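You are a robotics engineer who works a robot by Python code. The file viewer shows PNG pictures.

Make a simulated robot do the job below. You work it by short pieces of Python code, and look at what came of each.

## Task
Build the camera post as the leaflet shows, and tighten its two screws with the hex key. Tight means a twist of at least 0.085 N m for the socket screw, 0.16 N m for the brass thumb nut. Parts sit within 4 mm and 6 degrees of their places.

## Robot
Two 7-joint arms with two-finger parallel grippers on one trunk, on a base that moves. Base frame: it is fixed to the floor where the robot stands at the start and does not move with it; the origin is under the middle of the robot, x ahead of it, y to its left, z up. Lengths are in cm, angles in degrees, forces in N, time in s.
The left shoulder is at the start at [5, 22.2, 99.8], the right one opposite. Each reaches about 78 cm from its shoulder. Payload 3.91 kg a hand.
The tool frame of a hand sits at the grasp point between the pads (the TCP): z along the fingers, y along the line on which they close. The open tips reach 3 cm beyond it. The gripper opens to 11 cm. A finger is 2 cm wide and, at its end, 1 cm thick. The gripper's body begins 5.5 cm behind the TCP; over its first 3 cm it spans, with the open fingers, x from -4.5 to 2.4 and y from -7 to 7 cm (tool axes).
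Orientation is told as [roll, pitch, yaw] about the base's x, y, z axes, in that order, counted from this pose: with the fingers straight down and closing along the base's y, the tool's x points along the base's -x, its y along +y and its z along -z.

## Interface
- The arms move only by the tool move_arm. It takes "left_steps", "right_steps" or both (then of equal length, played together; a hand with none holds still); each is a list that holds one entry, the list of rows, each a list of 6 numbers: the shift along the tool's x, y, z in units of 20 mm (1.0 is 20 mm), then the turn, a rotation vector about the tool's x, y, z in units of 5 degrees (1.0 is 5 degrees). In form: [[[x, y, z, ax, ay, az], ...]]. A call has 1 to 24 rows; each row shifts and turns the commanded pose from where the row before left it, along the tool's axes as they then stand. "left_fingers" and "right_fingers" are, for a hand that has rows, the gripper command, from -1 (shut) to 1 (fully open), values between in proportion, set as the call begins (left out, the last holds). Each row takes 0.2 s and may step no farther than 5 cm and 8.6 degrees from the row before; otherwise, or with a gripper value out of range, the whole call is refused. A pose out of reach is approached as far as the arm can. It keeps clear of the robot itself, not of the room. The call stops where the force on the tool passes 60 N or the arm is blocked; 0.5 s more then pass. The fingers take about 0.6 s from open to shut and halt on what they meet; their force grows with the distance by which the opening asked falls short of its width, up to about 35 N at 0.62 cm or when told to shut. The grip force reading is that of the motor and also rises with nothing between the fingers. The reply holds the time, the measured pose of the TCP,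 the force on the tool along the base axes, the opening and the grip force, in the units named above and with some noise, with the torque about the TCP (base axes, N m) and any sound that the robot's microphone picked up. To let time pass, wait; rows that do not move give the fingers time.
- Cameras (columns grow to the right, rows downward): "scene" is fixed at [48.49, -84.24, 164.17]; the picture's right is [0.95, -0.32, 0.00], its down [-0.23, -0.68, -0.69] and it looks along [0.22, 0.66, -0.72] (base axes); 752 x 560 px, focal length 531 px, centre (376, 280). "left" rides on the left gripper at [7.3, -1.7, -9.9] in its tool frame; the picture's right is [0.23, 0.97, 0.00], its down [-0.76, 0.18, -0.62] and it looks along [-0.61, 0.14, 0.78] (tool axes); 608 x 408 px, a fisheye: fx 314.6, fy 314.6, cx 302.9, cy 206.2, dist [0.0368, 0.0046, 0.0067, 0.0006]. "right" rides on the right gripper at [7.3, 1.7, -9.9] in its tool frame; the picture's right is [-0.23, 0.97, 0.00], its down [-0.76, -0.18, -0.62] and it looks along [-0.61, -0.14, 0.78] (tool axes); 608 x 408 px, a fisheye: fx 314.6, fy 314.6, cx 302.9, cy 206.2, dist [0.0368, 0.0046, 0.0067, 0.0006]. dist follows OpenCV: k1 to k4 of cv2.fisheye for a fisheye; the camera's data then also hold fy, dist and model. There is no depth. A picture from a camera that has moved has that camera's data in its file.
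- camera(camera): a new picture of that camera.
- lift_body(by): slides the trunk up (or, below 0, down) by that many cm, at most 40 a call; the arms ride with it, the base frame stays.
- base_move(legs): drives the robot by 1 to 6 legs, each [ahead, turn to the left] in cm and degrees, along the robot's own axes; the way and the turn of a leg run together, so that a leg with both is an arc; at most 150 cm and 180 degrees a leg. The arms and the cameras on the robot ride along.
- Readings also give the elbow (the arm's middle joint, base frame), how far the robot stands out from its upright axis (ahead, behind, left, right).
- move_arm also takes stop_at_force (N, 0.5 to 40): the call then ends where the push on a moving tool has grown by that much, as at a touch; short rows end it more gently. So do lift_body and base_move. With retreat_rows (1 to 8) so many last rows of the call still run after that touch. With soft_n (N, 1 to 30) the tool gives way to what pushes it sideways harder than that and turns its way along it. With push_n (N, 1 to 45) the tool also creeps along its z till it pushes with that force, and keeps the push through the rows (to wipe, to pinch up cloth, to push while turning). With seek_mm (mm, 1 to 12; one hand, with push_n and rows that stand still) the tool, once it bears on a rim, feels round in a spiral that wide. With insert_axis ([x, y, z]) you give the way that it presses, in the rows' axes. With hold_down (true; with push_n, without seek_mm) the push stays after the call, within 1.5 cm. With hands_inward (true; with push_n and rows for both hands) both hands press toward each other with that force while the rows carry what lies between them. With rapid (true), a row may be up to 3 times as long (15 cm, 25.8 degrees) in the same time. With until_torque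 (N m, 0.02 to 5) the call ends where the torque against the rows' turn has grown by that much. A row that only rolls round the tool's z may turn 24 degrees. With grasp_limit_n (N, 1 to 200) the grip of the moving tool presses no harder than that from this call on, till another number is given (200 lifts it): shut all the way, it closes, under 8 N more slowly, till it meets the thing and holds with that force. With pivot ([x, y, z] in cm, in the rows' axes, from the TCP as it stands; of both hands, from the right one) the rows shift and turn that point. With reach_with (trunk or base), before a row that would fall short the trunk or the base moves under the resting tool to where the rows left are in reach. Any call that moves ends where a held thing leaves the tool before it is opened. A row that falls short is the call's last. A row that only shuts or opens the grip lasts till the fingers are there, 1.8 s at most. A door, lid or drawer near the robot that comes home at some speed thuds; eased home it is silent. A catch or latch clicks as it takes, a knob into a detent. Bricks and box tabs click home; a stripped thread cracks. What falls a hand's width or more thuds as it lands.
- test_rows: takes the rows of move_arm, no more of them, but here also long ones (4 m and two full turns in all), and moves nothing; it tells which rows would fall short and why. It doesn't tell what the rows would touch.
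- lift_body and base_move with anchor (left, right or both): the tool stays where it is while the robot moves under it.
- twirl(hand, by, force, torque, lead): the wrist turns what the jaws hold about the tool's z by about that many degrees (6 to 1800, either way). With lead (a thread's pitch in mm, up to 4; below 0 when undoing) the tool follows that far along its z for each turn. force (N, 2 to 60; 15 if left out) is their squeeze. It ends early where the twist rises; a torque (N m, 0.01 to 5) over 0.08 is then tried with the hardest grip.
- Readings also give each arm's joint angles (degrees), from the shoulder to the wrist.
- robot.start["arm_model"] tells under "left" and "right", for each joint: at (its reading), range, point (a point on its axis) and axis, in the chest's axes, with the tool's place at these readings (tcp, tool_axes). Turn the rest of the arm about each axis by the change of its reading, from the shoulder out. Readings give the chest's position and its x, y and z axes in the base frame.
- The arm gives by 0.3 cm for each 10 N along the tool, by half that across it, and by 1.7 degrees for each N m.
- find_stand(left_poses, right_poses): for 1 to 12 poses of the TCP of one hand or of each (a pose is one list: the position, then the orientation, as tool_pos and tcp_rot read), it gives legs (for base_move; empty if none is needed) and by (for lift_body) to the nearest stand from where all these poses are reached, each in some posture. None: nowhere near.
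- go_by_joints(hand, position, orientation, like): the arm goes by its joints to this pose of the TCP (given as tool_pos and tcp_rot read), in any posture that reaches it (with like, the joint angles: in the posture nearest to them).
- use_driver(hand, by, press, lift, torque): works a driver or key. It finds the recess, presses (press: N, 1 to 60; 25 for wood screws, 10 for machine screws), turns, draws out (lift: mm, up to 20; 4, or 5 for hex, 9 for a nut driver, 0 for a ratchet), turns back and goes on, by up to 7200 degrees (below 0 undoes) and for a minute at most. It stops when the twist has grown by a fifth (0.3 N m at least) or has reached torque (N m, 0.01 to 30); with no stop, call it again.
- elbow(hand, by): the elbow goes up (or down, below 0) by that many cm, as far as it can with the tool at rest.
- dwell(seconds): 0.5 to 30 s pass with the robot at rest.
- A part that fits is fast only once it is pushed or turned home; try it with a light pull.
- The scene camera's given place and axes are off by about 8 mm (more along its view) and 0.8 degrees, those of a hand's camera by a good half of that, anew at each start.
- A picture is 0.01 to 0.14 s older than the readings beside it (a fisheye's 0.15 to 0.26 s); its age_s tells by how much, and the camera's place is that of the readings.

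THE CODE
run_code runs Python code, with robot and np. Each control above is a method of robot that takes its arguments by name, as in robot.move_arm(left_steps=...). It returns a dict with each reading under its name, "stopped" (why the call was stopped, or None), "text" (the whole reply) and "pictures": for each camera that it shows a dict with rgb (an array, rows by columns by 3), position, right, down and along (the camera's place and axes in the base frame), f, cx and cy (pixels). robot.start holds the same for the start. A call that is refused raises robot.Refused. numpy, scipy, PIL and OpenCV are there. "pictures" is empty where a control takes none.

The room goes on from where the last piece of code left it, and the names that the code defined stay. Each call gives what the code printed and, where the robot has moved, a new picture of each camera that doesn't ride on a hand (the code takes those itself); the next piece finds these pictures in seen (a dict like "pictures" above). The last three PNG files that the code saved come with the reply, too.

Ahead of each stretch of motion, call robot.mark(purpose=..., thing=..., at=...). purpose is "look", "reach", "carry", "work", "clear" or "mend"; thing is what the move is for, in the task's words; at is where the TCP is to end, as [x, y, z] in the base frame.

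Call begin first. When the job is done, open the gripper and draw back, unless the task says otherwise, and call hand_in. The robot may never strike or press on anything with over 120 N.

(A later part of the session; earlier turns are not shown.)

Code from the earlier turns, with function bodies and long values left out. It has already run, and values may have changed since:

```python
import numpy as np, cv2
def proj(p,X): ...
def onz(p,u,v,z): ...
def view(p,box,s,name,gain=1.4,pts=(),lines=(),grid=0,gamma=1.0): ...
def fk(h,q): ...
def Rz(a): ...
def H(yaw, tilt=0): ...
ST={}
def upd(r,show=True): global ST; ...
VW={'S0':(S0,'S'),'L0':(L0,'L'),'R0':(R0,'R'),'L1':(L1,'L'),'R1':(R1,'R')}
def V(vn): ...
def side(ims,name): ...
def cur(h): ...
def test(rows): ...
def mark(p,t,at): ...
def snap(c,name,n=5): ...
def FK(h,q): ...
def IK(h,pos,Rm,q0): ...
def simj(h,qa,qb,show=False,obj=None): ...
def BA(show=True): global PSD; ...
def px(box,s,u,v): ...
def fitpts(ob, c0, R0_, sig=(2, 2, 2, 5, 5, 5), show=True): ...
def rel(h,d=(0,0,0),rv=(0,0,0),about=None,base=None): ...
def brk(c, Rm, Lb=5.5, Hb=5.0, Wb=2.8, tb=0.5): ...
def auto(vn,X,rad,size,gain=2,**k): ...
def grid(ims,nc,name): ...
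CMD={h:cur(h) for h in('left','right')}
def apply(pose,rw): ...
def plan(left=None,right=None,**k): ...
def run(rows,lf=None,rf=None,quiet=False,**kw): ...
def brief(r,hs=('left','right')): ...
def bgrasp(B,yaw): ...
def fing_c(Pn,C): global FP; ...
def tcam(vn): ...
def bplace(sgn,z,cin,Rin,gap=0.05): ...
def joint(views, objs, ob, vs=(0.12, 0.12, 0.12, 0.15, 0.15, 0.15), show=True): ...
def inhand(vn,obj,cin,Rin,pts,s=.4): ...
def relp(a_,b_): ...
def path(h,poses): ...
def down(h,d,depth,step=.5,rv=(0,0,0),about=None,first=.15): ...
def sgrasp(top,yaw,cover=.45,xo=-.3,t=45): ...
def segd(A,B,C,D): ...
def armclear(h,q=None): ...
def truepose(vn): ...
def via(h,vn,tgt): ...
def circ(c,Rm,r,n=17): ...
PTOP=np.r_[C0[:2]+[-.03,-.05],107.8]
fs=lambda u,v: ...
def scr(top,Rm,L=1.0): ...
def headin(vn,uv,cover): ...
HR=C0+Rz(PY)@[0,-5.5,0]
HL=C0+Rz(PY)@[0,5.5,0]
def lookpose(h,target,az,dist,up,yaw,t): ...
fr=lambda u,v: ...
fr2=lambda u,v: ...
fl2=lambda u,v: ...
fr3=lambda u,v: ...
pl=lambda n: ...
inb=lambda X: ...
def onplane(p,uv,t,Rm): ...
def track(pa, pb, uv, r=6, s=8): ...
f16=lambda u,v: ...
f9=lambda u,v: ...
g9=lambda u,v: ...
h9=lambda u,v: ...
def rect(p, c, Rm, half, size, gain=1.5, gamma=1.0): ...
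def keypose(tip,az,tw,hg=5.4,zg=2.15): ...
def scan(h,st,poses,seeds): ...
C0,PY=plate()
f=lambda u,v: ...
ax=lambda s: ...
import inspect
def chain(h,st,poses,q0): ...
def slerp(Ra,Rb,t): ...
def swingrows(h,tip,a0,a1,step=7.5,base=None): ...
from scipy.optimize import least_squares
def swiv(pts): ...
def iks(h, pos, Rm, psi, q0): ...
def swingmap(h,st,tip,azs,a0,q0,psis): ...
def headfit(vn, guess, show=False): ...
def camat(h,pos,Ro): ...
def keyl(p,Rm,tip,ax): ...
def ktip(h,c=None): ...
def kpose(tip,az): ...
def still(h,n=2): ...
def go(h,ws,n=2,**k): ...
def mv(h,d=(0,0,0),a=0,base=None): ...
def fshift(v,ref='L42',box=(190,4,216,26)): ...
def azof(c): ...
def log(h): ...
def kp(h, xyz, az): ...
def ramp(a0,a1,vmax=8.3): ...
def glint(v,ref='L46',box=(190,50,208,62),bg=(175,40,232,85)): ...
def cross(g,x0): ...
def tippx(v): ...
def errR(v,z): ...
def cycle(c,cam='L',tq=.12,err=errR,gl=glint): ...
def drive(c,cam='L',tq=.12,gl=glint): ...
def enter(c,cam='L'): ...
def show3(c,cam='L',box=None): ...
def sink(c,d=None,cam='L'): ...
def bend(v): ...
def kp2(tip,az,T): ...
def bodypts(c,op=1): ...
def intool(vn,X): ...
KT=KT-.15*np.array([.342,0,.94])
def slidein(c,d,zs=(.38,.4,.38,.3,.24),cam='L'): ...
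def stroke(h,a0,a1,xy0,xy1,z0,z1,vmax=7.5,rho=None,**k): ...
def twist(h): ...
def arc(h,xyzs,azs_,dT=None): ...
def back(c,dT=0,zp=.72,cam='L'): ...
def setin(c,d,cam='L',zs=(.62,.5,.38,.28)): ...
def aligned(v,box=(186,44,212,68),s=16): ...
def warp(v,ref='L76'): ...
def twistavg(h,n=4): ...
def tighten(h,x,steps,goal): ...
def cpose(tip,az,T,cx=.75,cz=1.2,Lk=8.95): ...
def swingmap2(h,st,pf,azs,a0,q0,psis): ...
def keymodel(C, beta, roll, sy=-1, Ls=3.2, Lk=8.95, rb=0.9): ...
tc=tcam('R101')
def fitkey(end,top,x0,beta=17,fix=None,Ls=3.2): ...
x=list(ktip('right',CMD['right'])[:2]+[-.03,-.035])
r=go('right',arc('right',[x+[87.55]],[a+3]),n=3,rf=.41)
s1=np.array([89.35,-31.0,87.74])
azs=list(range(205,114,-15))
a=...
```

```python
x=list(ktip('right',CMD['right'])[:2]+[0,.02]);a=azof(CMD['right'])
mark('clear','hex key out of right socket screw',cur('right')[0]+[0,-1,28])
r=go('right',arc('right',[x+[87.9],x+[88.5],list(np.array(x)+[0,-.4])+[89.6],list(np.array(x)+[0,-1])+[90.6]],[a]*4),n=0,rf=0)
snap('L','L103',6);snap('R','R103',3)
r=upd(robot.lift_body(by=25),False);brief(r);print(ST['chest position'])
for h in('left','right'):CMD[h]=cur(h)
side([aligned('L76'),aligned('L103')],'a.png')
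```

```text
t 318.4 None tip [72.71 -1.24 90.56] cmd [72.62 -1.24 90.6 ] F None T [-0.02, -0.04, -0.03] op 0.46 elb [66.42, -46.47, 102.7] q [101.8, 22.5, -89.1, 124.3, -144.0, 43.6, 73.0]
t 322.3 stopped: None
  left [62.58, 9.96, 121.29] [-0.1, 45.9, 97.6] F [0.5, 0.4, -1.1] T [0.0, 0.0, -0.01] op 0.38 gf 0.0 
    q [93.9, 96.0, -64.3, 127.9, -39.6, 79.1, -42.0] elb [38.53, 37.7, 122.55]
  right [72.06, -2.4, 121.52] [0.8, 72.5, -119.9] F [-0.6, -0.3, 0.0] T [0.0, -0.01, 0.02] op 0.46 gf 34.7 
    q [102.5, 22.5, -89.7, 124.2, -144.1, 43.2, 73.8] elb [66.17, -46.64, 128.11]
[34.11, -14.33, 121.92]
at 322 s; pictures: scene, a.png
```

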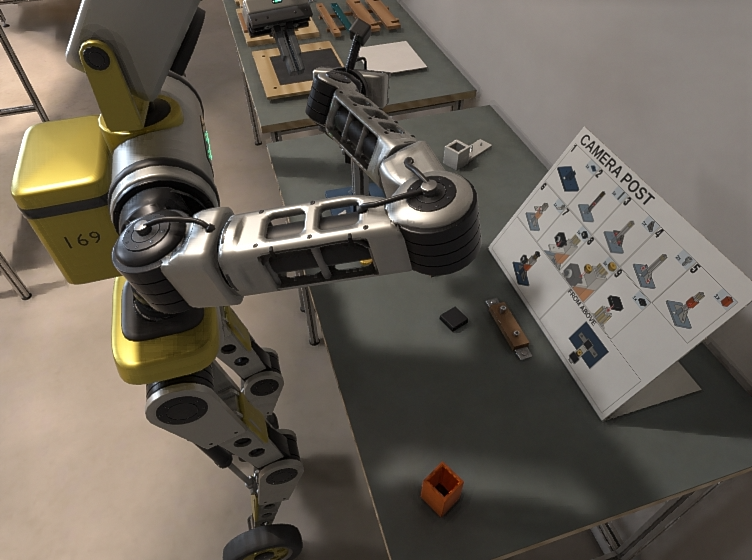

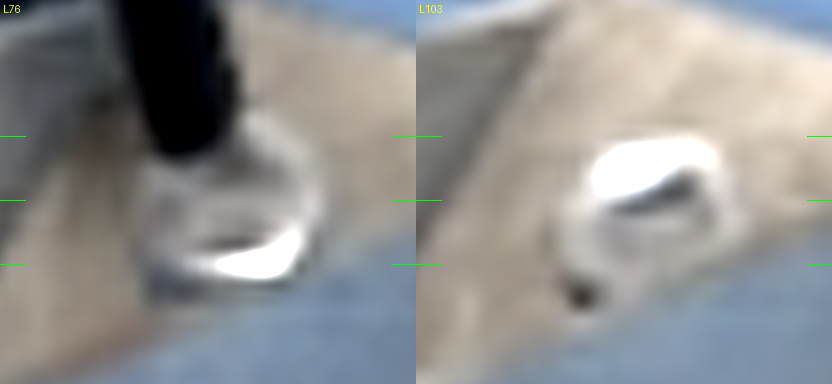

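```python
def stand(): 
    x,y,hd=ST['robot x, y, heading'];c=ST['chest position'];return (c[0],c[1],hd,c[2])
def armpts(h,q,st):
    p,Rm,pts,_=fk(h,q);Q=Rz(st[2]);o=np.array([st[0],st[1],st[3]]);pts=pts@Q.T+o;p=Q@p+o;Rm=Q@Rm
    return [(pts[1],pts[3],6),(pts[3],pts[5],5.5),(pts[5],p-9*Rm[:,2],4.5),(p-8*Rm[:,2]-5*Rm[:,1],p-8*Rm[:,2]+5*Rm[:,1],4),(p-6*Rm[:,2],p+2*Rm[:,2],2),(p+Rm@[3,0,-10],p+Rm@[7.5,0,-10],3)],pts[3]
def check(rows,every=2,st=None):
    st=st or stand();c={h:CMD[h] for h in('left','right')};q={h:np.array(ST[h+'_joint angles']) for h in c};N=len(next(iter(rows.values())))
    for i in range(N):
        e={h:0 for h in c}
        for h in rows:
            c[h]=apply(c[h],[rows[h][i]]);o=chain(h,st,[c[h]],q[h])[0];q[h]=o[0];e[h]=o[1]
        if i%every and i<N-1:continue
        S={h:armpts(h,q[h],st) for h in c}
        aa=min(segd(a[0],a[1],b[0],b[1])-a[2]-b[2] for a in S['left'][0] for b in S['right'][0])
        print(i,' | '.join('%s %s elb %s post %.0f e%.1f'%(h[0],np.round(c[h][0]),np.round(S[h][1]),min(segd(a[0],a[1],C0,PTOP)-a[2]-2 for a in S[h][0]),e[h]) for h in rows),'arms %.0f'%aa)
    print({h:np.round(q[h]) for h in rows})
g1=sgrasp(s1,150);pre1=(g1[0]-1.5*g1[1][:,2]+[0,0,2.5],g1[1])
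wl=[([65,5,121],H(110,-44)),([69,-6,117],H(128,-40)),([80,-21,104],H(146,-42)),pre1]
wr=[([74,-22,120],H(-125,-66)),([73,-42,117],H(-135,-58)),([70,-54,114],H(-150,-52))]
rows=plan(left=wl,right=wr,vs=3.5,vr=7)
r=test(rows);check(rows)
```

```text
{'left': 18, 'right': 18} every row is in reach
0 l [ 63.   8. 121.] elb [ 40.  38. 123.] post 11 e0.0 | r [ 72.  -4. 121.] elb [ 66. -47. 118.] post 11 e0.0 arms 10
2 l [ 66.   3. 121.] elb [ 46.  37. 123.] post 10 e0.0 | r [ 73. -10. 121.] elb [ 64. -52. 117.] post 15 e0.0 arms 9
4 l [ 68.  -3. 118.] elb [ 54.  34. 124.] post 10 e0.0 | r [ 74. -17. 121.] elb [ 59. -58. 117.] post 20 e0.0 arms 9
6 l [ 71.  -9. 115.] elb [ 60.  29. 126.] post 9 e0.0 | r [ 74. -23. 120.] elb [ 54. -62. 119.] post 25 e0.0 arms 9
8 l [ 74. -13. 112.] elb [ 64.  24. 125.] post 9 e0.0 | r [ 74. -29. 119.] elb [ 47. -65. 120.] post 31 e0.0 arms 11
10 l [ 77. -18. 108.] elb [ 67.  19. 123.] post 8 e0.0 | r [ 74. -35. 118.] elb [ 41. -66. 122.] post 36 e0.0 arms 11
12 l [ 81. -22. 103.] elb [ 69.  14. 122.] post 5 e0.0 | r [ 73. -41. 117.] elb [ 36. -66. 125.] post 42 e0.0 arms 13
14 l [ 84. -26.  99.] elb [ 69.   9. 119.] post 3 e0.0 | r [ 72. -47. 116.] elb [ 32. -65. 127.] post 48 e0.0 arms 16
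16 l [ 86. -29.  94.] elb [ 69.   5. 116.] post 1 e0.0 | r [ 70. -53. 114.] elb [ 29. -64. 127.] post 48 e0.0 arms 20
17 l [ 87. -30.  93.] elb [ 68.   4. 115.] post 1 e0.0 | r [ 70. -54. 114.] elb [ 28. -64. 127.] post 48 e0.0 arms 21
{'left': array([  78.,   -3., -105.,   73., -142.,   49.,   73.]), 'right': array([ 67., 115., -66., 124., -54.,  40., -34.])}
at 322 s; pictures: scene
```

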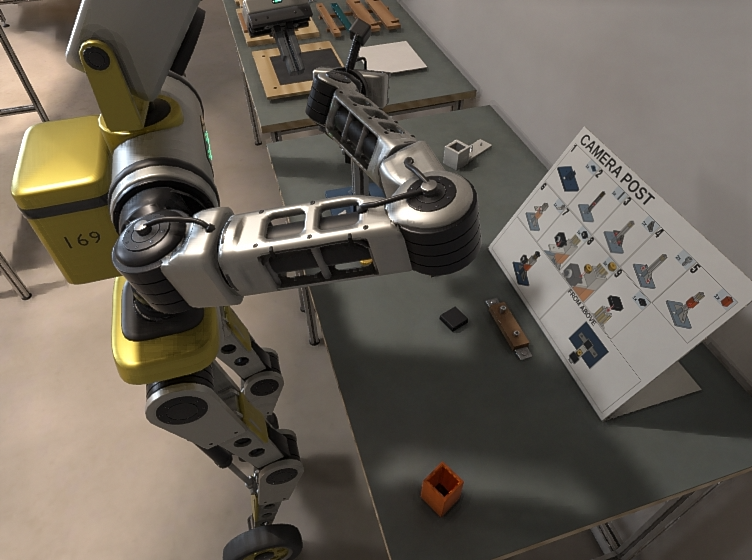

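```python
st=stand()
for a in(135,150,165,175):
    for psi in(0,15,30,45,60):
        p,Rm=sgrasp(s1,a);Q=Rz(-st[2]);o=iks('left',Q@(p-[st[0],st[1],st[3]]),Q@Rm,psi,[85,-5,-110,65,-130,55,75])
        S,e=armpts('left',o[0],st);print(a,psi,np.round(o[0]),round(o[1],2),'margin %.0f j%d'%(o[3],o[4]),np.round(e),'post %.1f'%min(segd(x[0],x[1],C0,PTOP)-x[2]-2 for x in S))
```

```text
135 0 [  72.   -1. -102.   64. -134.   34.   46.] 0.01 margin 22 j2 [ 68.   5. 112.] post -1.1
135 15 [  79.   -4. -115.   64. -131.   28.   57.] 0.0 margin 19 j2 [ 68.   4. 116.] post 0.9
135 30 [  86.   -8. -127.   64. -129.   22.   69.] 0.0 margin 15 j2 [ 69.   2. 119.] post 3.8
135 45 [  92.  -13. -138.   64. -132.   16.   85.] 0.0 margin 9 j3 [ 68.  -1. 121.] post 6.7
135 60 [  97.  -19. -150.   64. -146.   10.  112.] 0.0 margin -3 j3 [ 67.  -3. 123.] post 9.4
150 0 [  72.   -6. -104.   64. -146.   46.   69.] 0.0 margin 17 j2 [ 67.   2. 112.] post -0.2
150 15 [  79.   -8. -115.   64. -140.   41.   78.] 0.0 margin 15 j2 [ 68.   1. 116.] post 2.1
150 30 [  86.  -12. -127.   64. -135.   36.   88.] 0.0 margin 11 j2 [ 68.  -1. 119.] post 5.4
150 45 [  92.  -18. -138.   64. -131.   30.   98.] 0.0 margin 5 j2 [ 67.  -3. 121.] post 8.7
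150 60 [  97.  -24. -149.   64. -128.   23.  110.] 0.0 margin -2 j3 [ 66.  -6. 123.] post 11.6
165 0 [  71.  -13. -105.   59. -148.   57.   83.] 0.0 margin 10 j2 [ 66.  -1. 112.] post 2.2
165 15 [  78.  -15. -116.   59. -140.   53.   90.] 0.0 margin 8 j2 [ 67.  -2. 115.] post 4.2
165 30 [  85.  -19. -127.   59. -131.   47.   97.] 0.0 margin 4 j2 [ 67.  -4. 118.] post 7.1
165 45 [  90.  -24. -139.   59. -122.   41.  103.] 0.0 margin -1 j2 [ 66.  -6. 121.] post 10.3
165 60 [  95.  -30. -150.   59. -114.   35.  109.] 0.0 margin -7 j2 [ 65.  -8. 122.] post 13.6
175 0 [  71.  -18. -105.   51. -147.   63.   89.] 0.0 margin 5 j2 [ 65.  -4. 112.] post 4.8
175 15 [  77.  -21. -117.   51. -137.   59.   95.] 0.0 margin 2 j2 [ 66.  -5. 115.] post 6.4
175 30 [  83.  -24. -128.   51. -126.   54.  101.] 0.0 margin -1 j2 [ 65.  -6. 117.] post 8.8
175 45 [  88.  -29. -139.   51. -115.   48.  105.] 0.0 margin -6 j2 [ 65.  -8. 119.] post 11.5
175 60 [  92.  -34. -151.   51. -104.   42.  108.] 0.0 margin -11 j2 [ 63. -10. 121.] post 14.4
at 322 s; pictures: none, as the robot has not moved
```

```python
g1=sgrasp(s1,168,cover=.35);pre1=(g1[0]-1.0*g1[1][:,2]+[0,0,2.8],g1[1])
wl=[([65,5,121],H(112,-44)),([69,-6,118],H(135,-41)),([80,-23,104.5],H(162,-44))]
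wr=[([77,-22,120],H(-125,-66)),([81,-42,117],H(-135,-58)),([82,-54,115],H(-145,-52))]
rows=plan(left=wl,right=wr,vs=3.5,vr=7)
r=test(rows);check(rows,3)
if 'every row' in r['text']:
    mark('reach','second socket screw',g1[0]);r=run(rows,lf=2.4);print(armclear('left'))
```

```text
{'left': 17, 'right': 17} every row is in reach
0 l [ 63.   9. 121.] elb [ 39.  38. 123.] post 12 e0.0 | r [ 73.  -4. 121.] elb [ 66. -47. 118.] post 11 e0.0 arms 10
3 l [ 66.   3. 121.] elb [ 47.  37. 123.] post 10 e0.0 | r [ 75. -14. 121.] elb [ 61. -55. 117.] post 18 e0.0 arms 13
6 l [ 69.  -5. 118.] elb [ 56.  32. 126.] post 11 e0.0 | r [ 77. -24. 120.] elb [ 54. -62. 119.] post 26 e0.0 arms 15
9 l [ 72. -12. 115.] elb [ 63.  25. 128.] post 11 e0.0 | r [ 80. -33. 118.] elb [ 48. -65. 120.] post 35 e0.0 arms 16
12 l [ 76. -18. 110.] elb [ 67.  17. 128.] post 12 e0.0 | r [ 81. -43. 117.] elb [ 44. -66. 121.] post 45 e0.0 arms 18
15 l [ 79. -22. 105.] elb [ 69.  10. 126.] post 10 e0.0 | r [ 82. -53. 115.] elb [ 42. -66. 121.] post 48 e0.0 arms 20
16 l [ 80. -23. 104.] elb [ 69.   9. 126.] post 10 e0.0 | r [ 82. -54. 115.] elb [ 42. -66. 121.] post 48 e0.0 arms 21
{'left': array([  99.,    7., -105.,  105., -131.,   71.,   94.]), 'right': array([ 60.,  87., -49., 100., -67.,  53., -29.])}
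t 326.2 stopped: None
  left [80.06, -22.92, 104.67] [0.0, 43.8, 161.8] F [0.2, -0.1, 0.7] T [-0.01, -0.01, -0.03] op 2.38 gf 0.0 
    q [87.5, 8.6, -94.9, 104.6, -137.6, 79.2, 85.2] elb [69.11, 9.66, 120.87]
  right [82.18, -54.14, 114.94] [-0.4, 51.8, -145.2] F [-0.3, -1.2, 0.2] T [0.01, -0.01, 0.03] op 0.46 gf 35.2 
    q [113.4, 87.3, -105.9, 99.5, -63.1, 50.6, -31.4] elb [41.48, -66.22, 122.99]
  err left [0.06 0.08 0.17] [ 0.06  0.19 -0.2 ]
  err right [ 0.18 -0.14 -0.06] [0.09 0.31 0.11]
[14.3 13.2 26.2]
at 326 s; pictures: scene
```

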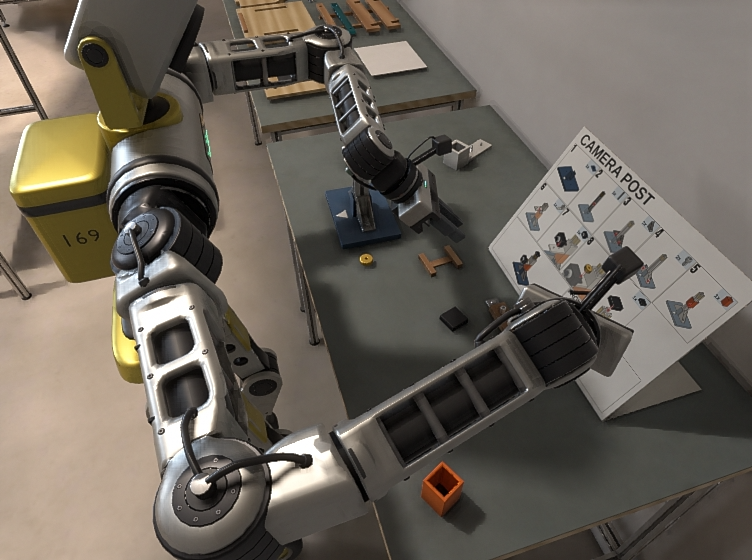

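```python
r=upd(robot.elbow(hand='left',by=7),False);brief(r,['left']);CMD['left']=cur('left');print(armclear('left'))
mid=(np.array([84.3,-27.3,97.6]),H(166,-45))
rows=plan(left=[mid],vs=2.5,vr=5);r=test(rows)
if 'every row' in r['text'] and min(armclear('left'))>16:
    r=run(rows);print(armclear('left'))
    pL=snap('L','L104',5);view(pL,(150,20,450,260),4,'a.png',grid=20,gain=1.5,pts=[s1])
```

```text
t 327.2 stopped: None
  left [80.06, -22.92, 104.7] [0.0, 44.0, 161.8] F [0.3, -0.6, -0.6] T [-0.02, 0.01, 0.02] op 2.38 gf 0.1 
    q [101.1, 5.9, -107.9, 104.7, -130.0, 68.9, 95.5] elb [69.1, 8.61, 127.07]
[20.3 18.2 26.2]
{'left': 5} every row is in reach
t 328.5 stopped: None
  left [84.36, -27.53, 97.4] [-0.1, 45.1, 166.1] F [-0.1, 0.6, 0.2] T [-0.01, -0.01, 0.02] op 2.38 gf 0.0 
    q [91.4, -6.0, -112.8, 83.2, -135.4, 64.0, 96.6] elb [68.84, 2.39, 121.66]
  err left [ 0.06 -0.23 -0.2 ] [ 0.04 -0.11  0.17]
[14.8 14.4 29.5]
at 328 s; pictures: scene, a.png
```

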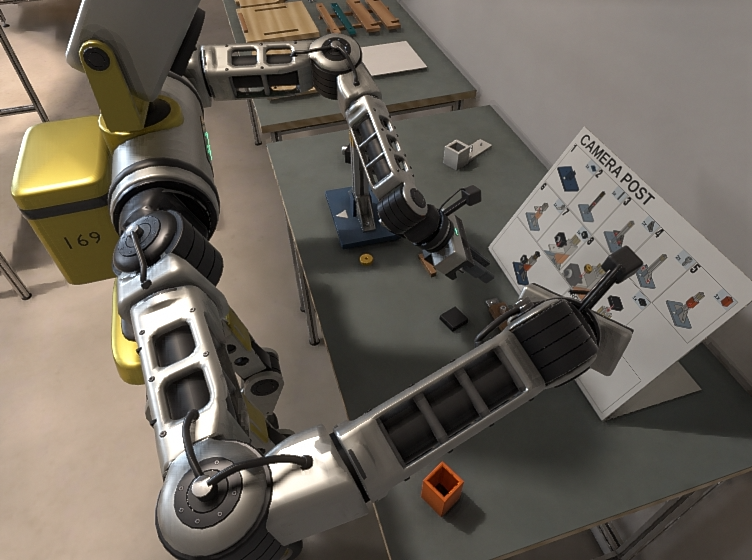

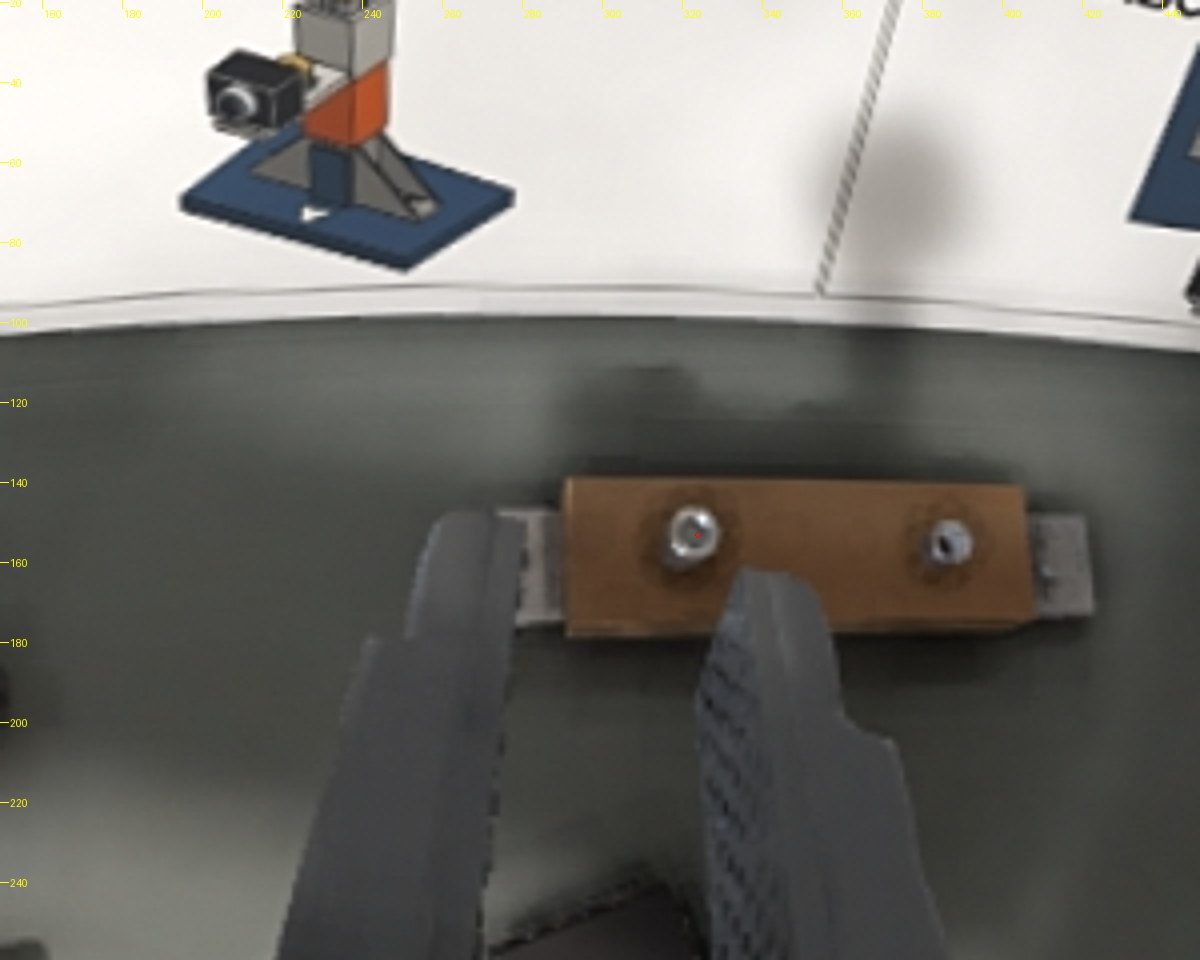

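```python
s1=np.array(onz(V('L104'),322.9,152.7,87.74));print(s1)
g1=sgrasp(s1,168,cover=.35);pre1=(g1[0]+[0,0,1.5],g1[1])
rows=plan(left=[(g1[0]+[-.4,.1,3.6],g1[1]),pre1],vs=2.0,vr=5);r=test(rows)
if 'every row' in r['text']:
    r=run(rows);print(armclear('left'))
    pL=snap('L','L105',5);view(pL,(260,130,370,240),9,'a.png',grid=10,gain=1.5,pts=[s1],lines=circ(s1,np.eye(3),.5))
```

```text
[ 89.4  -30.92  87.74]
{'left': 6} every row is in reach
t 330.0 stopped: None
  left [87.62, -30.83, 90.97] [0.1, 45.1, 168.0] F [0.2, 0.3, 0.2] T [-0.01, 0.01, 0.01] op 2.38 gf 0.1 
    q [80.2, -16.5, -115.8, 58.7, -137.2, 55.9, 91.8] elb [66.75, -2.68, 116.0]
  err left [-0.05 -0.28 -0.11] [-0.09 -0.08 -0.07]
[13.1 13.1 33.2]
at 330 s; pictures: scene, a.png
```

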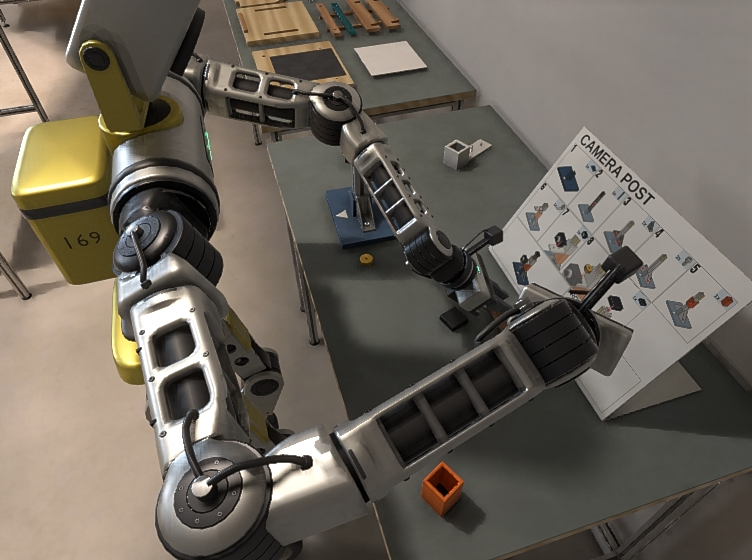

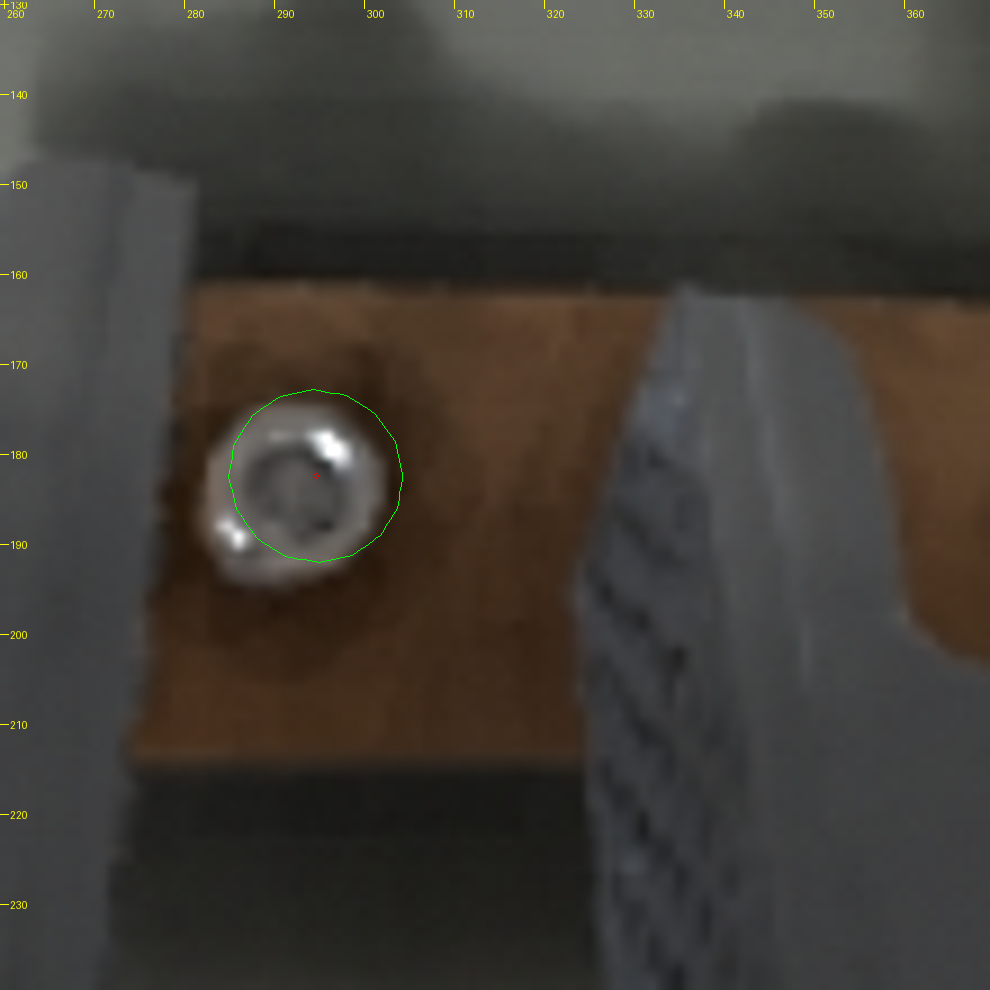

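```python
X=np.array(onz(V('L105'),292.5,183.7,87.74));ht=intool('L105',X);print(X,ht)
b=CMD['left'];d=b[1]@(ht-np.array([-.07,0,2.55]));print(d)
r=go('left',[(b[0]+d*[1,1,.3],b[1]),(b[0]+d*[1,1,.7],b[1]),(b[0]+d,b[1])],n=2);print(armclear('left'))
pL=snap('L','L106',6);tc=tcam('L106');up=b[1].T[:,2]
Ru=b[1].T
view(tc,(260,130,370,240),9,'a.png',grid=10,gain=1.5,pts=[[-.07,0,2.55]],lines=circ([-.07,0,2.55],Ru,.5))
side([rect(V('L105'),X,np.eye(3),.7,500,gain=1.8),rect(V('L106'),X,np.eye(3),.7,500,gain=1.8)],'b.png')
```

```text
[ 89.33 -30.81  87.74] [-1.04 -0.31  3.28]
[-0.1   0.34 -1.2 ]
t 331.0 None tip [ 85.84 -30.03  83.7 ] cmd [ 85.91 -29.86  83.93] F [0.56, -0.19, -0.04] T [0.0, 0.01, -0.03] op 2.38 elb [66.41, -2.9, 115.93] q [78.8, -16.7, -118.0, 57.5, -138.2, 54.3, 93.5]
[13.  13.  32.8]
at 331 s; pictures: scene, a.png, b.png
```

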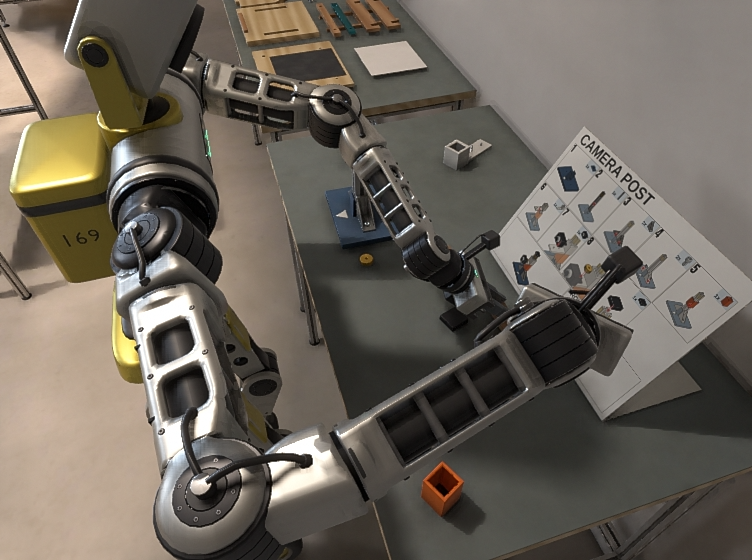

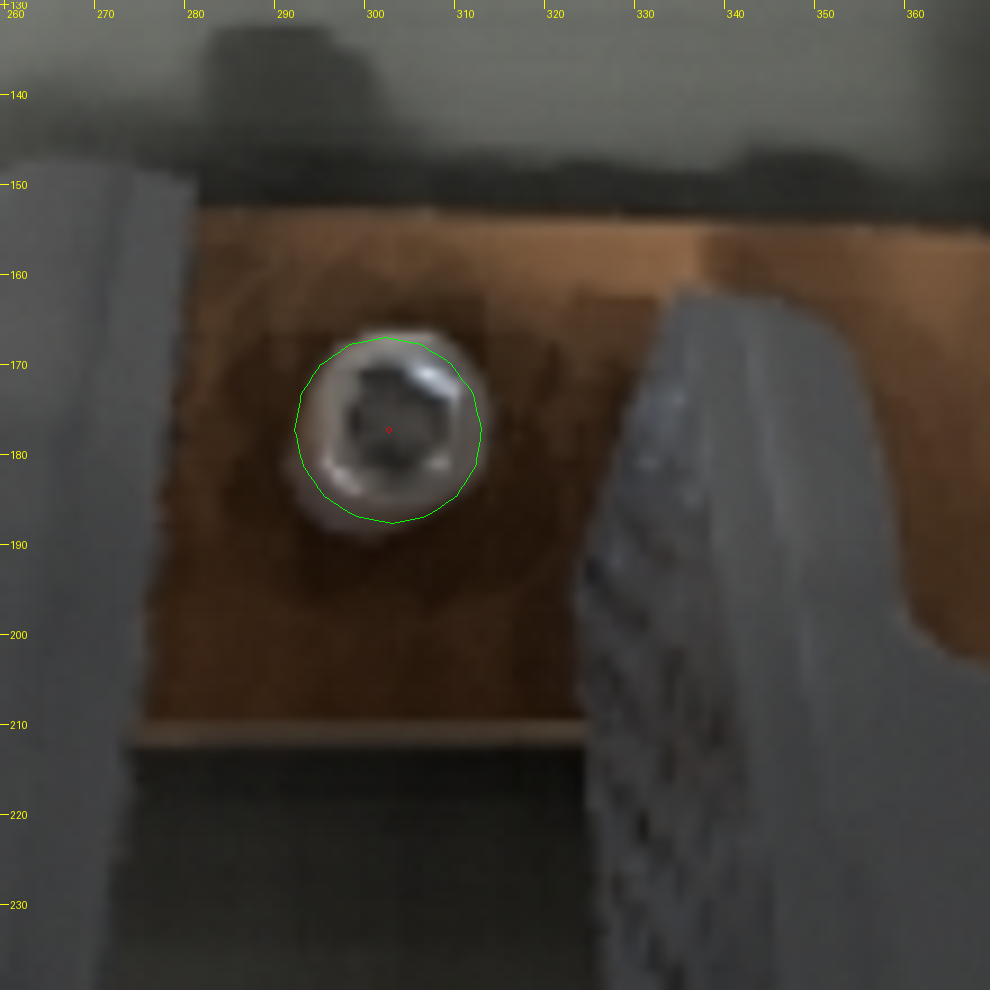

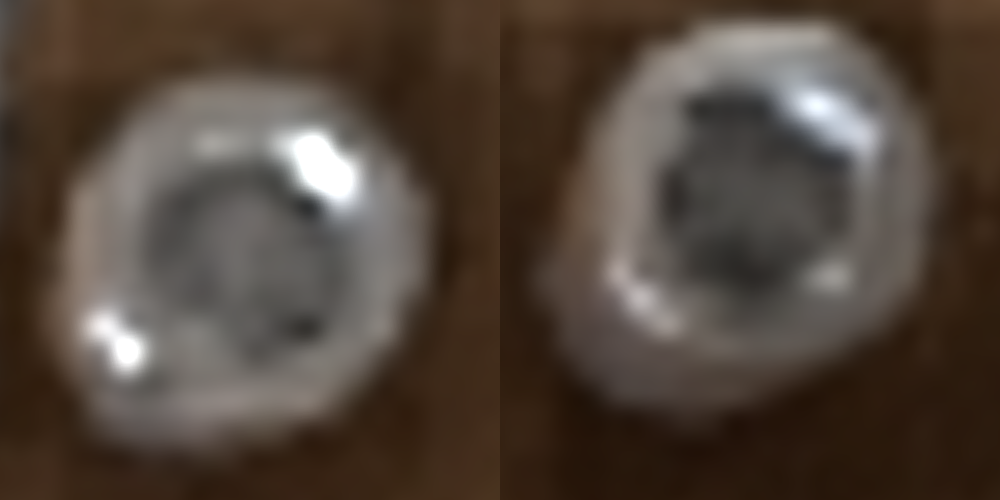

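```python
b=CMD['left'];w=(b[0]+.03*b[1][:,1],b[1])
r=run(path('left',[w]*7),lf=0,grasp_limit_n=16)
pL=snap('L','L107',5)
if .7<r['left_opening']<1.1:
    mark('carry','second socket screw',[HL[0],HL[1]+1.5,90.5])
    b=CMD['left']
    r=run(path('left',[(b[0]+[0,0,z],b[1]) for z in(.3,.8,1.5,2.4,3.2)]));print(armclear('left'))
    pL=snap('L','L108',5)
side([view(tcam(v),(270,140,340,215),9,None,grid=10,gain=1.7,lines=circ([-.07,0,2.55],Ru,.5)) for v in('L107','L108') if v in VW],'a.png')
```

```text
t 333.4 stopped: None
  left [87.48, -30.45, 89.89] [0.0, 45.2, 168.2] F [-0.3, 0.3, -0.1] T [0.0, -0.01, -0.01] op 0.78 gf 23.6 
    q [78.9, -16.8, -117.9, 57.5, -138.1, 54.6, 93.6] elb [66.55, -3.04, 115.73]
  err left [-0.08 -0.21  0.01] [-0.04 -0.2   0.2 ]
t 334.9 stopped: None
  left [87.63, -30.29, 93.04] [0.0, 45.2, 168.3] F [-0.9, -0.9, 0.3] T [0.01, 0.02, -0.01] op 0.78 gf 23.3 
    q [83.0, -15.0, -115.2, 62.4, -135.7, 57.6, 92.4] elb [67.39, -1.96, 117.52]
  err left [ 0.07 -0.05 -0.04] [-0.04 -0.2   0.3 ]
[13.7 13.7 32.8]
at 335 s; pictures: scene, a.png
```

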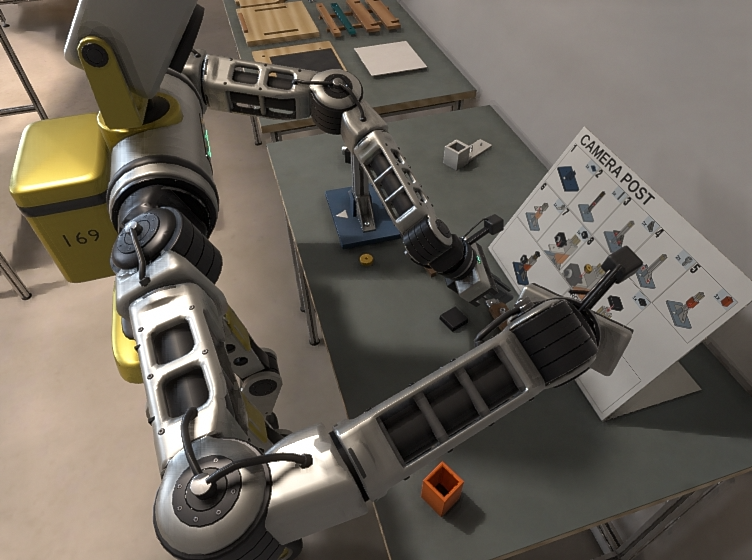

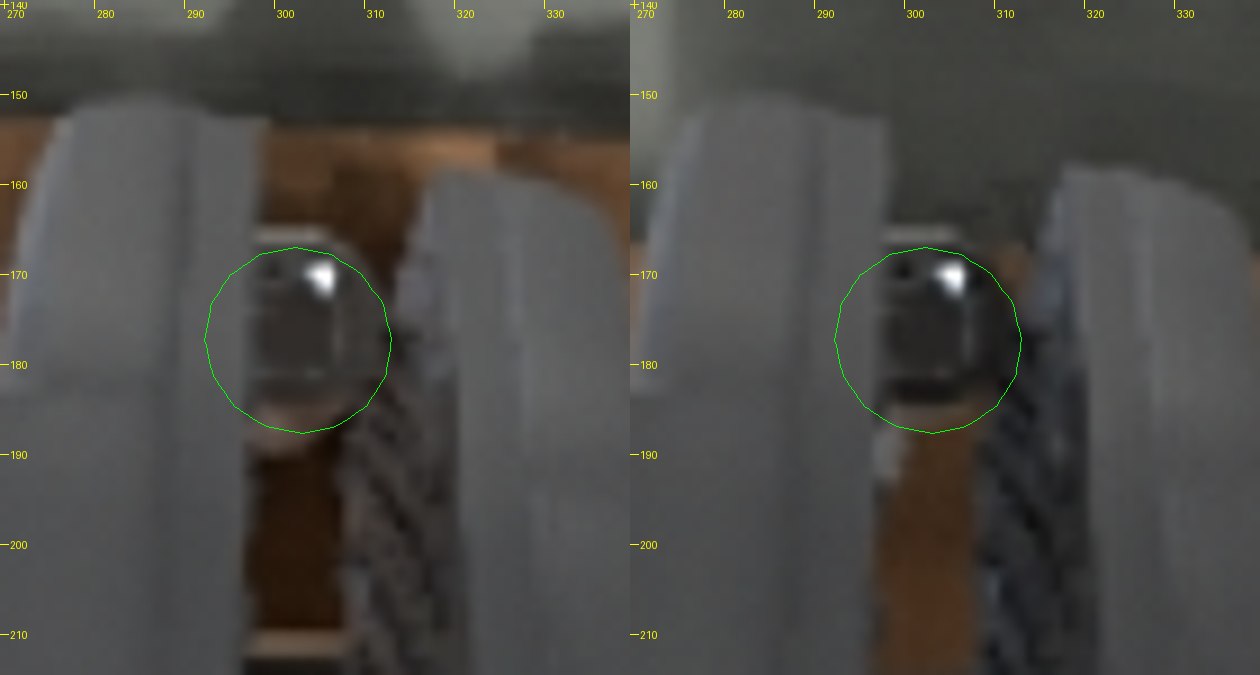

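```python
side([auto(v,[HR[0],HR[1],88],2.2,480,gain=1.8) for v in('L31','L32','L34')],'a.png')
side([view(tcam(v),(260,130,350,220),5.3,None,grid=10,gain=1.7) for v in('R31','R32','R33')],'b.png')
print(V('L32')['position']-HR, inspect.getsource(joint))
stN=(34.3,-14.1,30,97)
for az,T,pos in[(-35,46,(85.5,1.5,96)),(-45,46,(85,1.5,96)),(-40,50,(84,2,95.5))]:
    Ro=H(az,-T);pp=camat('right',pos,Ro);d=pp['position']-[HL[0],HL[1],87.8]
    print(az,T,'cam',np.round(pp['position'],1),'dist %.1f az %.0f el %.0f'%(np.linalg.norm(d),np.degrees(np.arctan2(d[1],d[0])),np.degrees(np.arcsin(d[2]/np.linalg.norm(d)))),proj(pp,[HL[0],HL[1],87.8]),proj(pp,[HL[0],HL[1],92]),proj(pp,[HR[0],HR[1],87.7]))
    o=chain('right',stN,[(np.array(pos,float),Ro)],[85,30,-70,70,-50,80,-60])[0];print('   ',np.round(o[0]),round(o[1],2),np.round(armpts('right',o[0],stN)[1]),'wrist',np.round(pos-19*Ro[:,2]))
```

```text
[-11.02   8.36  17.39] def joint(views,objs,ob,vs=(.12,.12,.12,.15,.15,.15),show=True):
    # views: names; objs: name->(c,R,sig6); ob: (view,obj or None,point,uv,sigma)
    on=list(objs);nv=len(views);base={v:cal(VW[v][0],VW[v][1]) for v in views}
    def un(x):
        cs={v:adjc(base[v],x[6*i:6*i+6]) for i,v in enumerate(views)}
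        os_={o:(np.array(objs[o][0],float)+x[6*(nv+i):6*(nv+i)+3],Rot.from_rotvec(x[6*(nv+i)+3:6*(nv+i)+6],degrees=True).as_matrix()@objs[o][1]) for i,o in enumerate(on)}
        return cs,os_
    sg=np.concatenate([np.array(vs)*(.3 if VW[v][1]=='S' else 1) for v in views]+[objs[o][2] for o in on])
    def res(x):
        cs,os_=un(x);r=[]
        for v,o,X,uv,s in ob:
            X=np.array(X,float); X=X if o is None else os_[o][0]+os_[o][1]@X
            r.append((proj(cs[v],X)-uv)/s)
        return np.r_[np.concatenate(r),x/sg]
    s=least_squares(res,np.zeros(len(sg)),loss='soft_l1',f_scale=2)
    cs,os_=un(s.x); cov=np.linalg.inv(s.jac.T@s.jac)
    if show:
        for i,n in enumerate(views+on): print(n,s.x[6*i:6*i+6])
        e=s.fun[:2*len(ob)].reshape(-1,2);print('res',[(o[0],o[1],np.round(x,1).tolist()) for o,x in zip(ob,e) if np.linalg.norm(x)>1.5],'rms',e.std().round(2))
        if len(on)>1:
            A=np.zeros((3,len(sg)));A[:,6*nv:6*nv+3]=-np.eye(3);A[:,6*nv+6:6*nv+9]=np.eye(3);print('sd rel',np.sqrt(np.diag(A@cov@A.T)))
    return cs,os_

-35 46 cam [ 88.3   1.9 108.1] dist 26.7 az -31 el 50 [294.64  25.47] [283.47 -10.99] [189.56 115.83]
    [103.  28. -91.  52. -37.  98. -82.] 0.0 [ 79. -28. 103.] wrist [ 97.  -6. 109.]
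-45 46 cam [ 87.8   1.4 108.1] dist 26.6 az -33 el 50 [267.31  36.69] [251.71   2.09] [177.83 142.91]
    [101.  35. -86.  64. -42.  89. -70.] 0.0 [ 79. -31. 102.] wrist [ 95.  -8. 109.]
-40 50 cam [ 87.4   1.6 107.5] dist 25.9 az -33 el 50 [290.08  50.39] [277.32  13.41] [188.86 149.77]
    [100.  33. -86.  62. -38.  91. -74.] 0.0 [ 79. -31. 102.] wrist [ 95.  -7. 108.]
at 335 s; pictures: a.png, b.png
```

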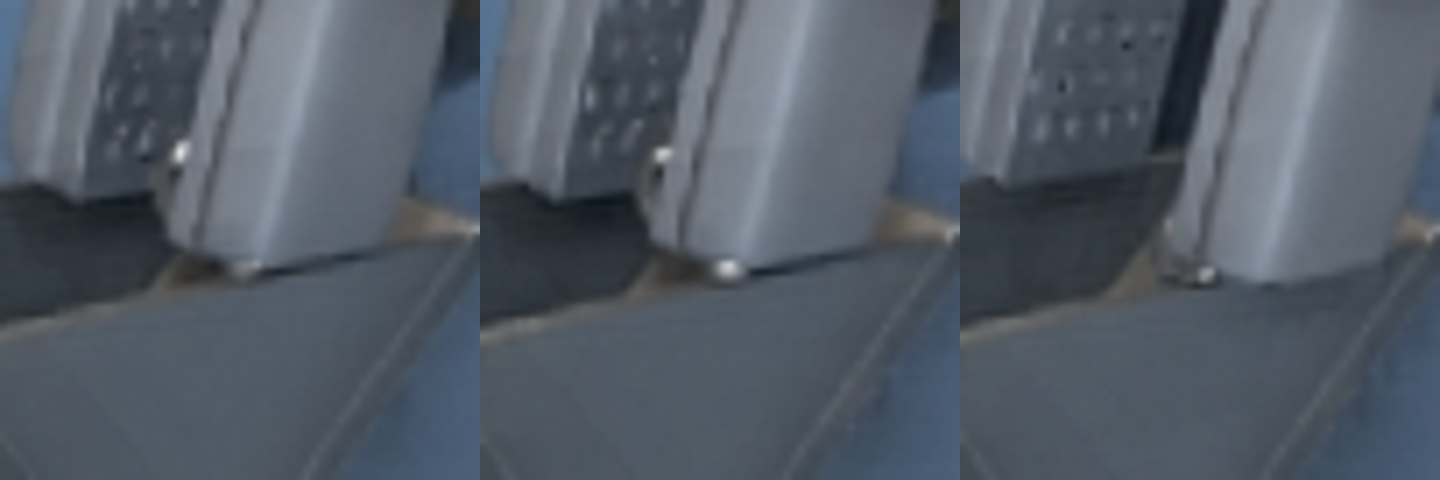

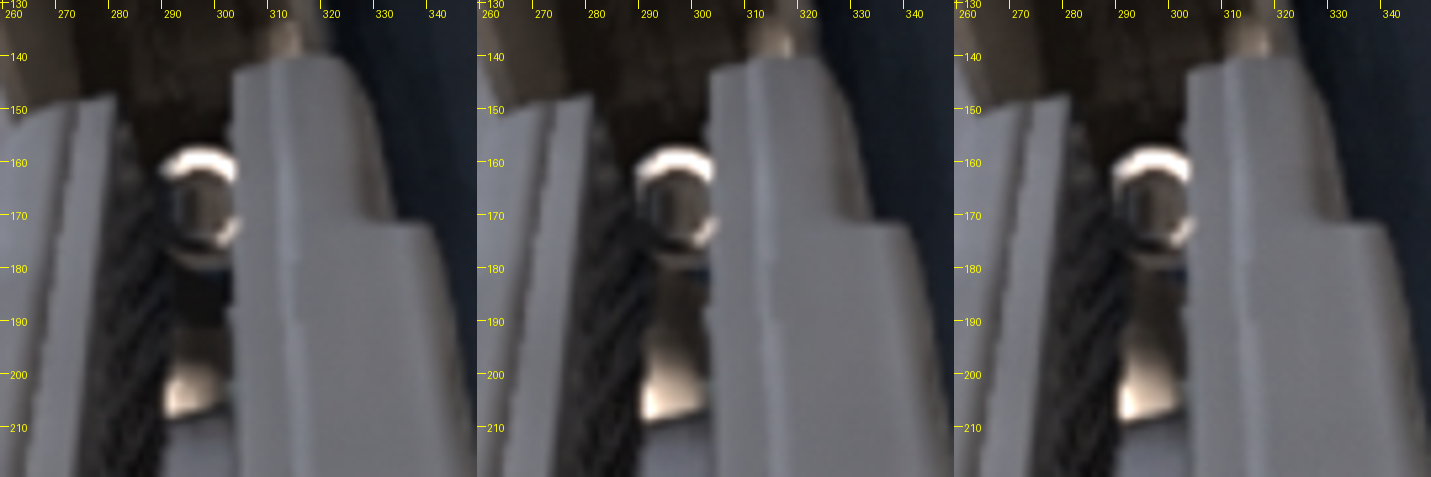

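```python
BC=np.array([34.32,-14.05,0]);DH=31;DZ=25
def preturn(p,Rm): return BC+Rz(-DH)@(np.array(p,float)-BC)+[0,0,DZ],Rz(-DH)@Rm
RO=(np.array([81.5,2.5,95.2]),H(-42,-48))
Lt=preturn([73.8,16.5,97.5],H(86.5,-45));Rt=preturn(RO[0]+[3.5,-3,1.5],RO[1]);print(Lt[0],Rt[0])
wl=[([86,-27,100],H(160,-45)),([83,-18,112],H(125,-45)),([83,-11,120],H(80,-45)),Lt]
wr=[([83,-50,117],H(-135,-52)),([84,-44,119],H(-115,-51)),([85,-36,121],H(-88,-49)),Rt]
rows=plan(left=wl,right=wr,vs=3.2,vr=7)
r=test(rows);check(rows,2)
```

```text
[ 83.9  -8.2 122.5] [ 84.74 -28.54 121.7 ]
{'left': 19, 'right': 19} every row is in reach
0 l [ 87. -30.  95.] elb [ 68.   0. 118.] post 4 e0.0 | r [ 82. -53. 116.] elb [ 42. -66. 122.] post 48 e0.0 arms 18
2 l [ 86. -27. 100.] elb [ 69.   5. 122.] post 6 e0.0 | r [ 83. -50. 117.] elb [ 45. -66. 121.] post 48 e0.0 arms 16
4 l [ 85. -23. 105.] elb [ 69.  12. 123.] post 6 e0.0 | r [ 84. -47. 118.] elb [ 48. -65. 121.] post 48 e0.0 arms 18
6 l [ 83. -20. 110.] elb [ 68.  18. 123.] post 8 e0.0 | r [ 84. -45. 119.] elb [ 50. -64. 122.] post 47 e0.0 arms 20
8 l [ 83. -17. 113.] elb [ 66.  22. 123.] post 10 e0.0 | r [ 84. -42. 119.] elb [ 53. -63. 123.] post 45 e0.0 arms 20
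10 l [ 83. -15. 116.] elb [ 65.  23. 123.] post 12 e0.0 | r [ 85. -40. 120.] elb [ 55. -61. 124.] post 43 e0.0 arms 19
12 l [ 83. -13. 118.] elb [ 65.  23. 124.] post 14 e0.0 | r [ 85. -38. 121.] elb [ 57. -60. 125.] post 41 e0.0 arms 19
14 l [ 83. -11. 120.] elb [ 66.  22. 126.] post 15 e0.0 | r [ 85. -35. 121.] elb [ 60. -57. 126.] post 38 e0.0 arms 17
16 l [ 83.  -9. 122.] elb [ 66.  19. 129.] post 17 e0.0 | r [ 85. -31. 122.] elb [ 62. -55. 127.] post 35 e0.0 arms 15
18 l [ 84.  -8. 122.] elb [ 67.  17. 130.] post 17 e0.0 | r [ 85. -29. 122.] elb [ 63. -53. 128.] post 33 e0.0 arms 14
{'left': array([106.,  22., -92.,  54., -35.,  99., -82.]), 'right': array([102.,  36., -87.,  64., -38.,  92., -73.])}
at 335 s; pictures: scene
```

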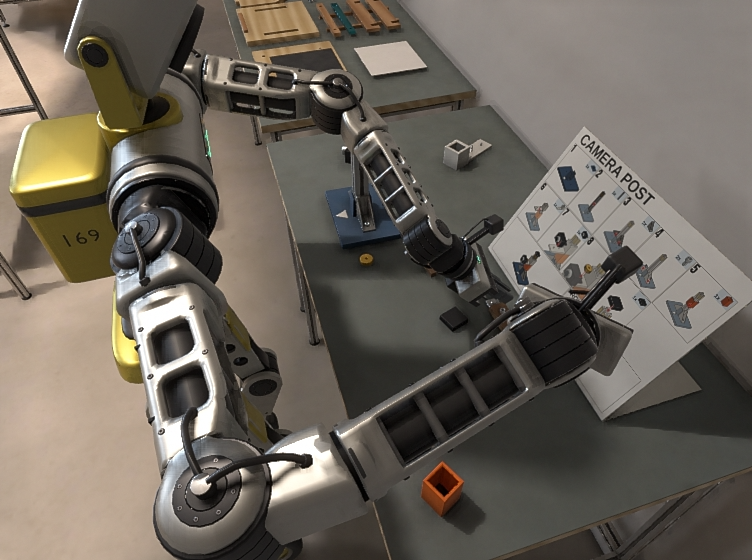

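```python
wl=[([86,-28.5,101],H(166,-45)),([83.5,-23,112.5],H(145,-45)),([83,-13,120],H(92,-45)),Lt]
rows=plan(left=wl,right=wr,vs=3.2,vr=7.5)
r=test(rows);check(rows,3)
if 'every row' in r['text']:
    r=run(rows)
    if not r['stopped']:
        r=upd(robot.base_move(legs=[[0,DH]]),False);brief(r);print(ST['robot x, y, heading'],ST['chest position'])
        for h in('left','right'):CMD[h]=cur(h)
        pL=snap('L','L109',4);pR=snap('R','R109',4)
        side([view(pL,(0,0,608,408),1.2,None,pts=[HL,HR,PTOP]),view(pR,(0,0,608,408),1.2,None,pts=[HL,HR,PTOP])],'a.png')
```

```text
{'left': 20, 'right': 20} every row is in reach
0 l [ 87. -30.  95.] elb [ 68.  -1. 118.] post 5 e0.0 | r [ 82. -53. 115.] elb [ 42. -66. 122.] post 48 e0.0 arms 17
3 l [ 85. -28. 104.] elb [ 69.   5. 124.] post 9 e0.0 | r [ 83. -49. 117.] elb [ 46. -65. 121.] post 48 e0.0 arms 13
6 l [ 84. -23. 112.] elb [ 69.  13. 128.] post 12 e0.0 | r [ 84. -45. 119.] elb [ 50. -64. 122.] post 47 e0.0 arms 15
9 l [ 83. -19. 116.] elb [ 67.  19. 125.] post 12 e0.0 | r [ 84. -42. 120.] elb [ 53. -63. 123.] post 44 e0.0 arms 17
12 l [ 83. -15. 119.] elb [ 66.  22. 124.] post 14 e0.0 | r [ 85. -38. 121.] elb [ 57. -60. 125.] post 41 e0.0 arms 17
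15 l [ 83. -11. 121.] elb [ 66.  21. 127.] post 16 e0.0 | r [ 85. -34. 121.] elb [ 60. -57. 126.] post 37 e0.0 arms 16
18 l [ 84.  -9. 122.] elb [ 67.  18. 129.] post 17 e0.0 | r [ 85. -29. 122.] elb [ 63. -54. 127.] post 33 e0.0 arms 14
19 l [ 84.  -8. 122.] elb [ 67.  17. 130.] post 17 e0.0 | r [ 85. -29. 122.] elb [ 63. -53. 128.] post 33 e0.0 arms 14
{'left': array([106.,  22., -92.,  54., -35.,  99., -82.]), 'right': array([102.,  36., -87.,  64., -38.,  92., -73.])}
t 339.4 stopped: None
  left [83.74, -8.33, 122.43] [-0.1, 45.2, 55.6] F [0.4, 0.1, 0.8] T [0.03, -0.02, -0.01] op 0.78 gf 23.0 
    q [98.2, 22.0, -75.7, 55.1, -47.0, 102.8, -76.4] elb [67.39, 16.49, 127.0]
  right [84.77, -28.59, 121.7] [0.2, 48.3, -72.9] F [-0.2, -0.4, -0.3] T [0.04, -0.01, -0.04] op 0.46 gf 34.7 
    q [106.2, 36.4, -95.2, 63.6, -32.8, 89.3, -76.5] elb [62.57, -52.91, 129.31]
  err left [-0.16 -0.13 -0.07] [-0.2   0.05  0.17]
  err right [ 0.03 -0.05  0.  ] [ 0.33 -0.04 -0.05]
t 341.7 stopped: None
  left [73.67, 16.21, 122.48] [0.0, 45.2, 86.5] F [-0.3, 0.6, 0.7] T [0.04, -0.01, 0.02] op 0.78 gf 23.3 
    q [98.2, 21.9, -75.7, 55.1, -47.1, 102.7, -76.3] elb [47.05, 29.38, 126.88]
  right [85.02, -0.58, 121.63] [-0.1, 48.1, -42.0] F [0.1, -0.2, 0.8] T [-0.01, -0.02, 0.01] op 0.46 gf 35.3 
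    q [106.2, 36.0, -95.3, 63.1, -33.0, 89.9, -76.6] elb [78.58, -32.96, 129.25]
[34.07, -14.56, 29.7] [34.16, -14.21, 122.21]
at 342 s; pictures: scene, a.png
```

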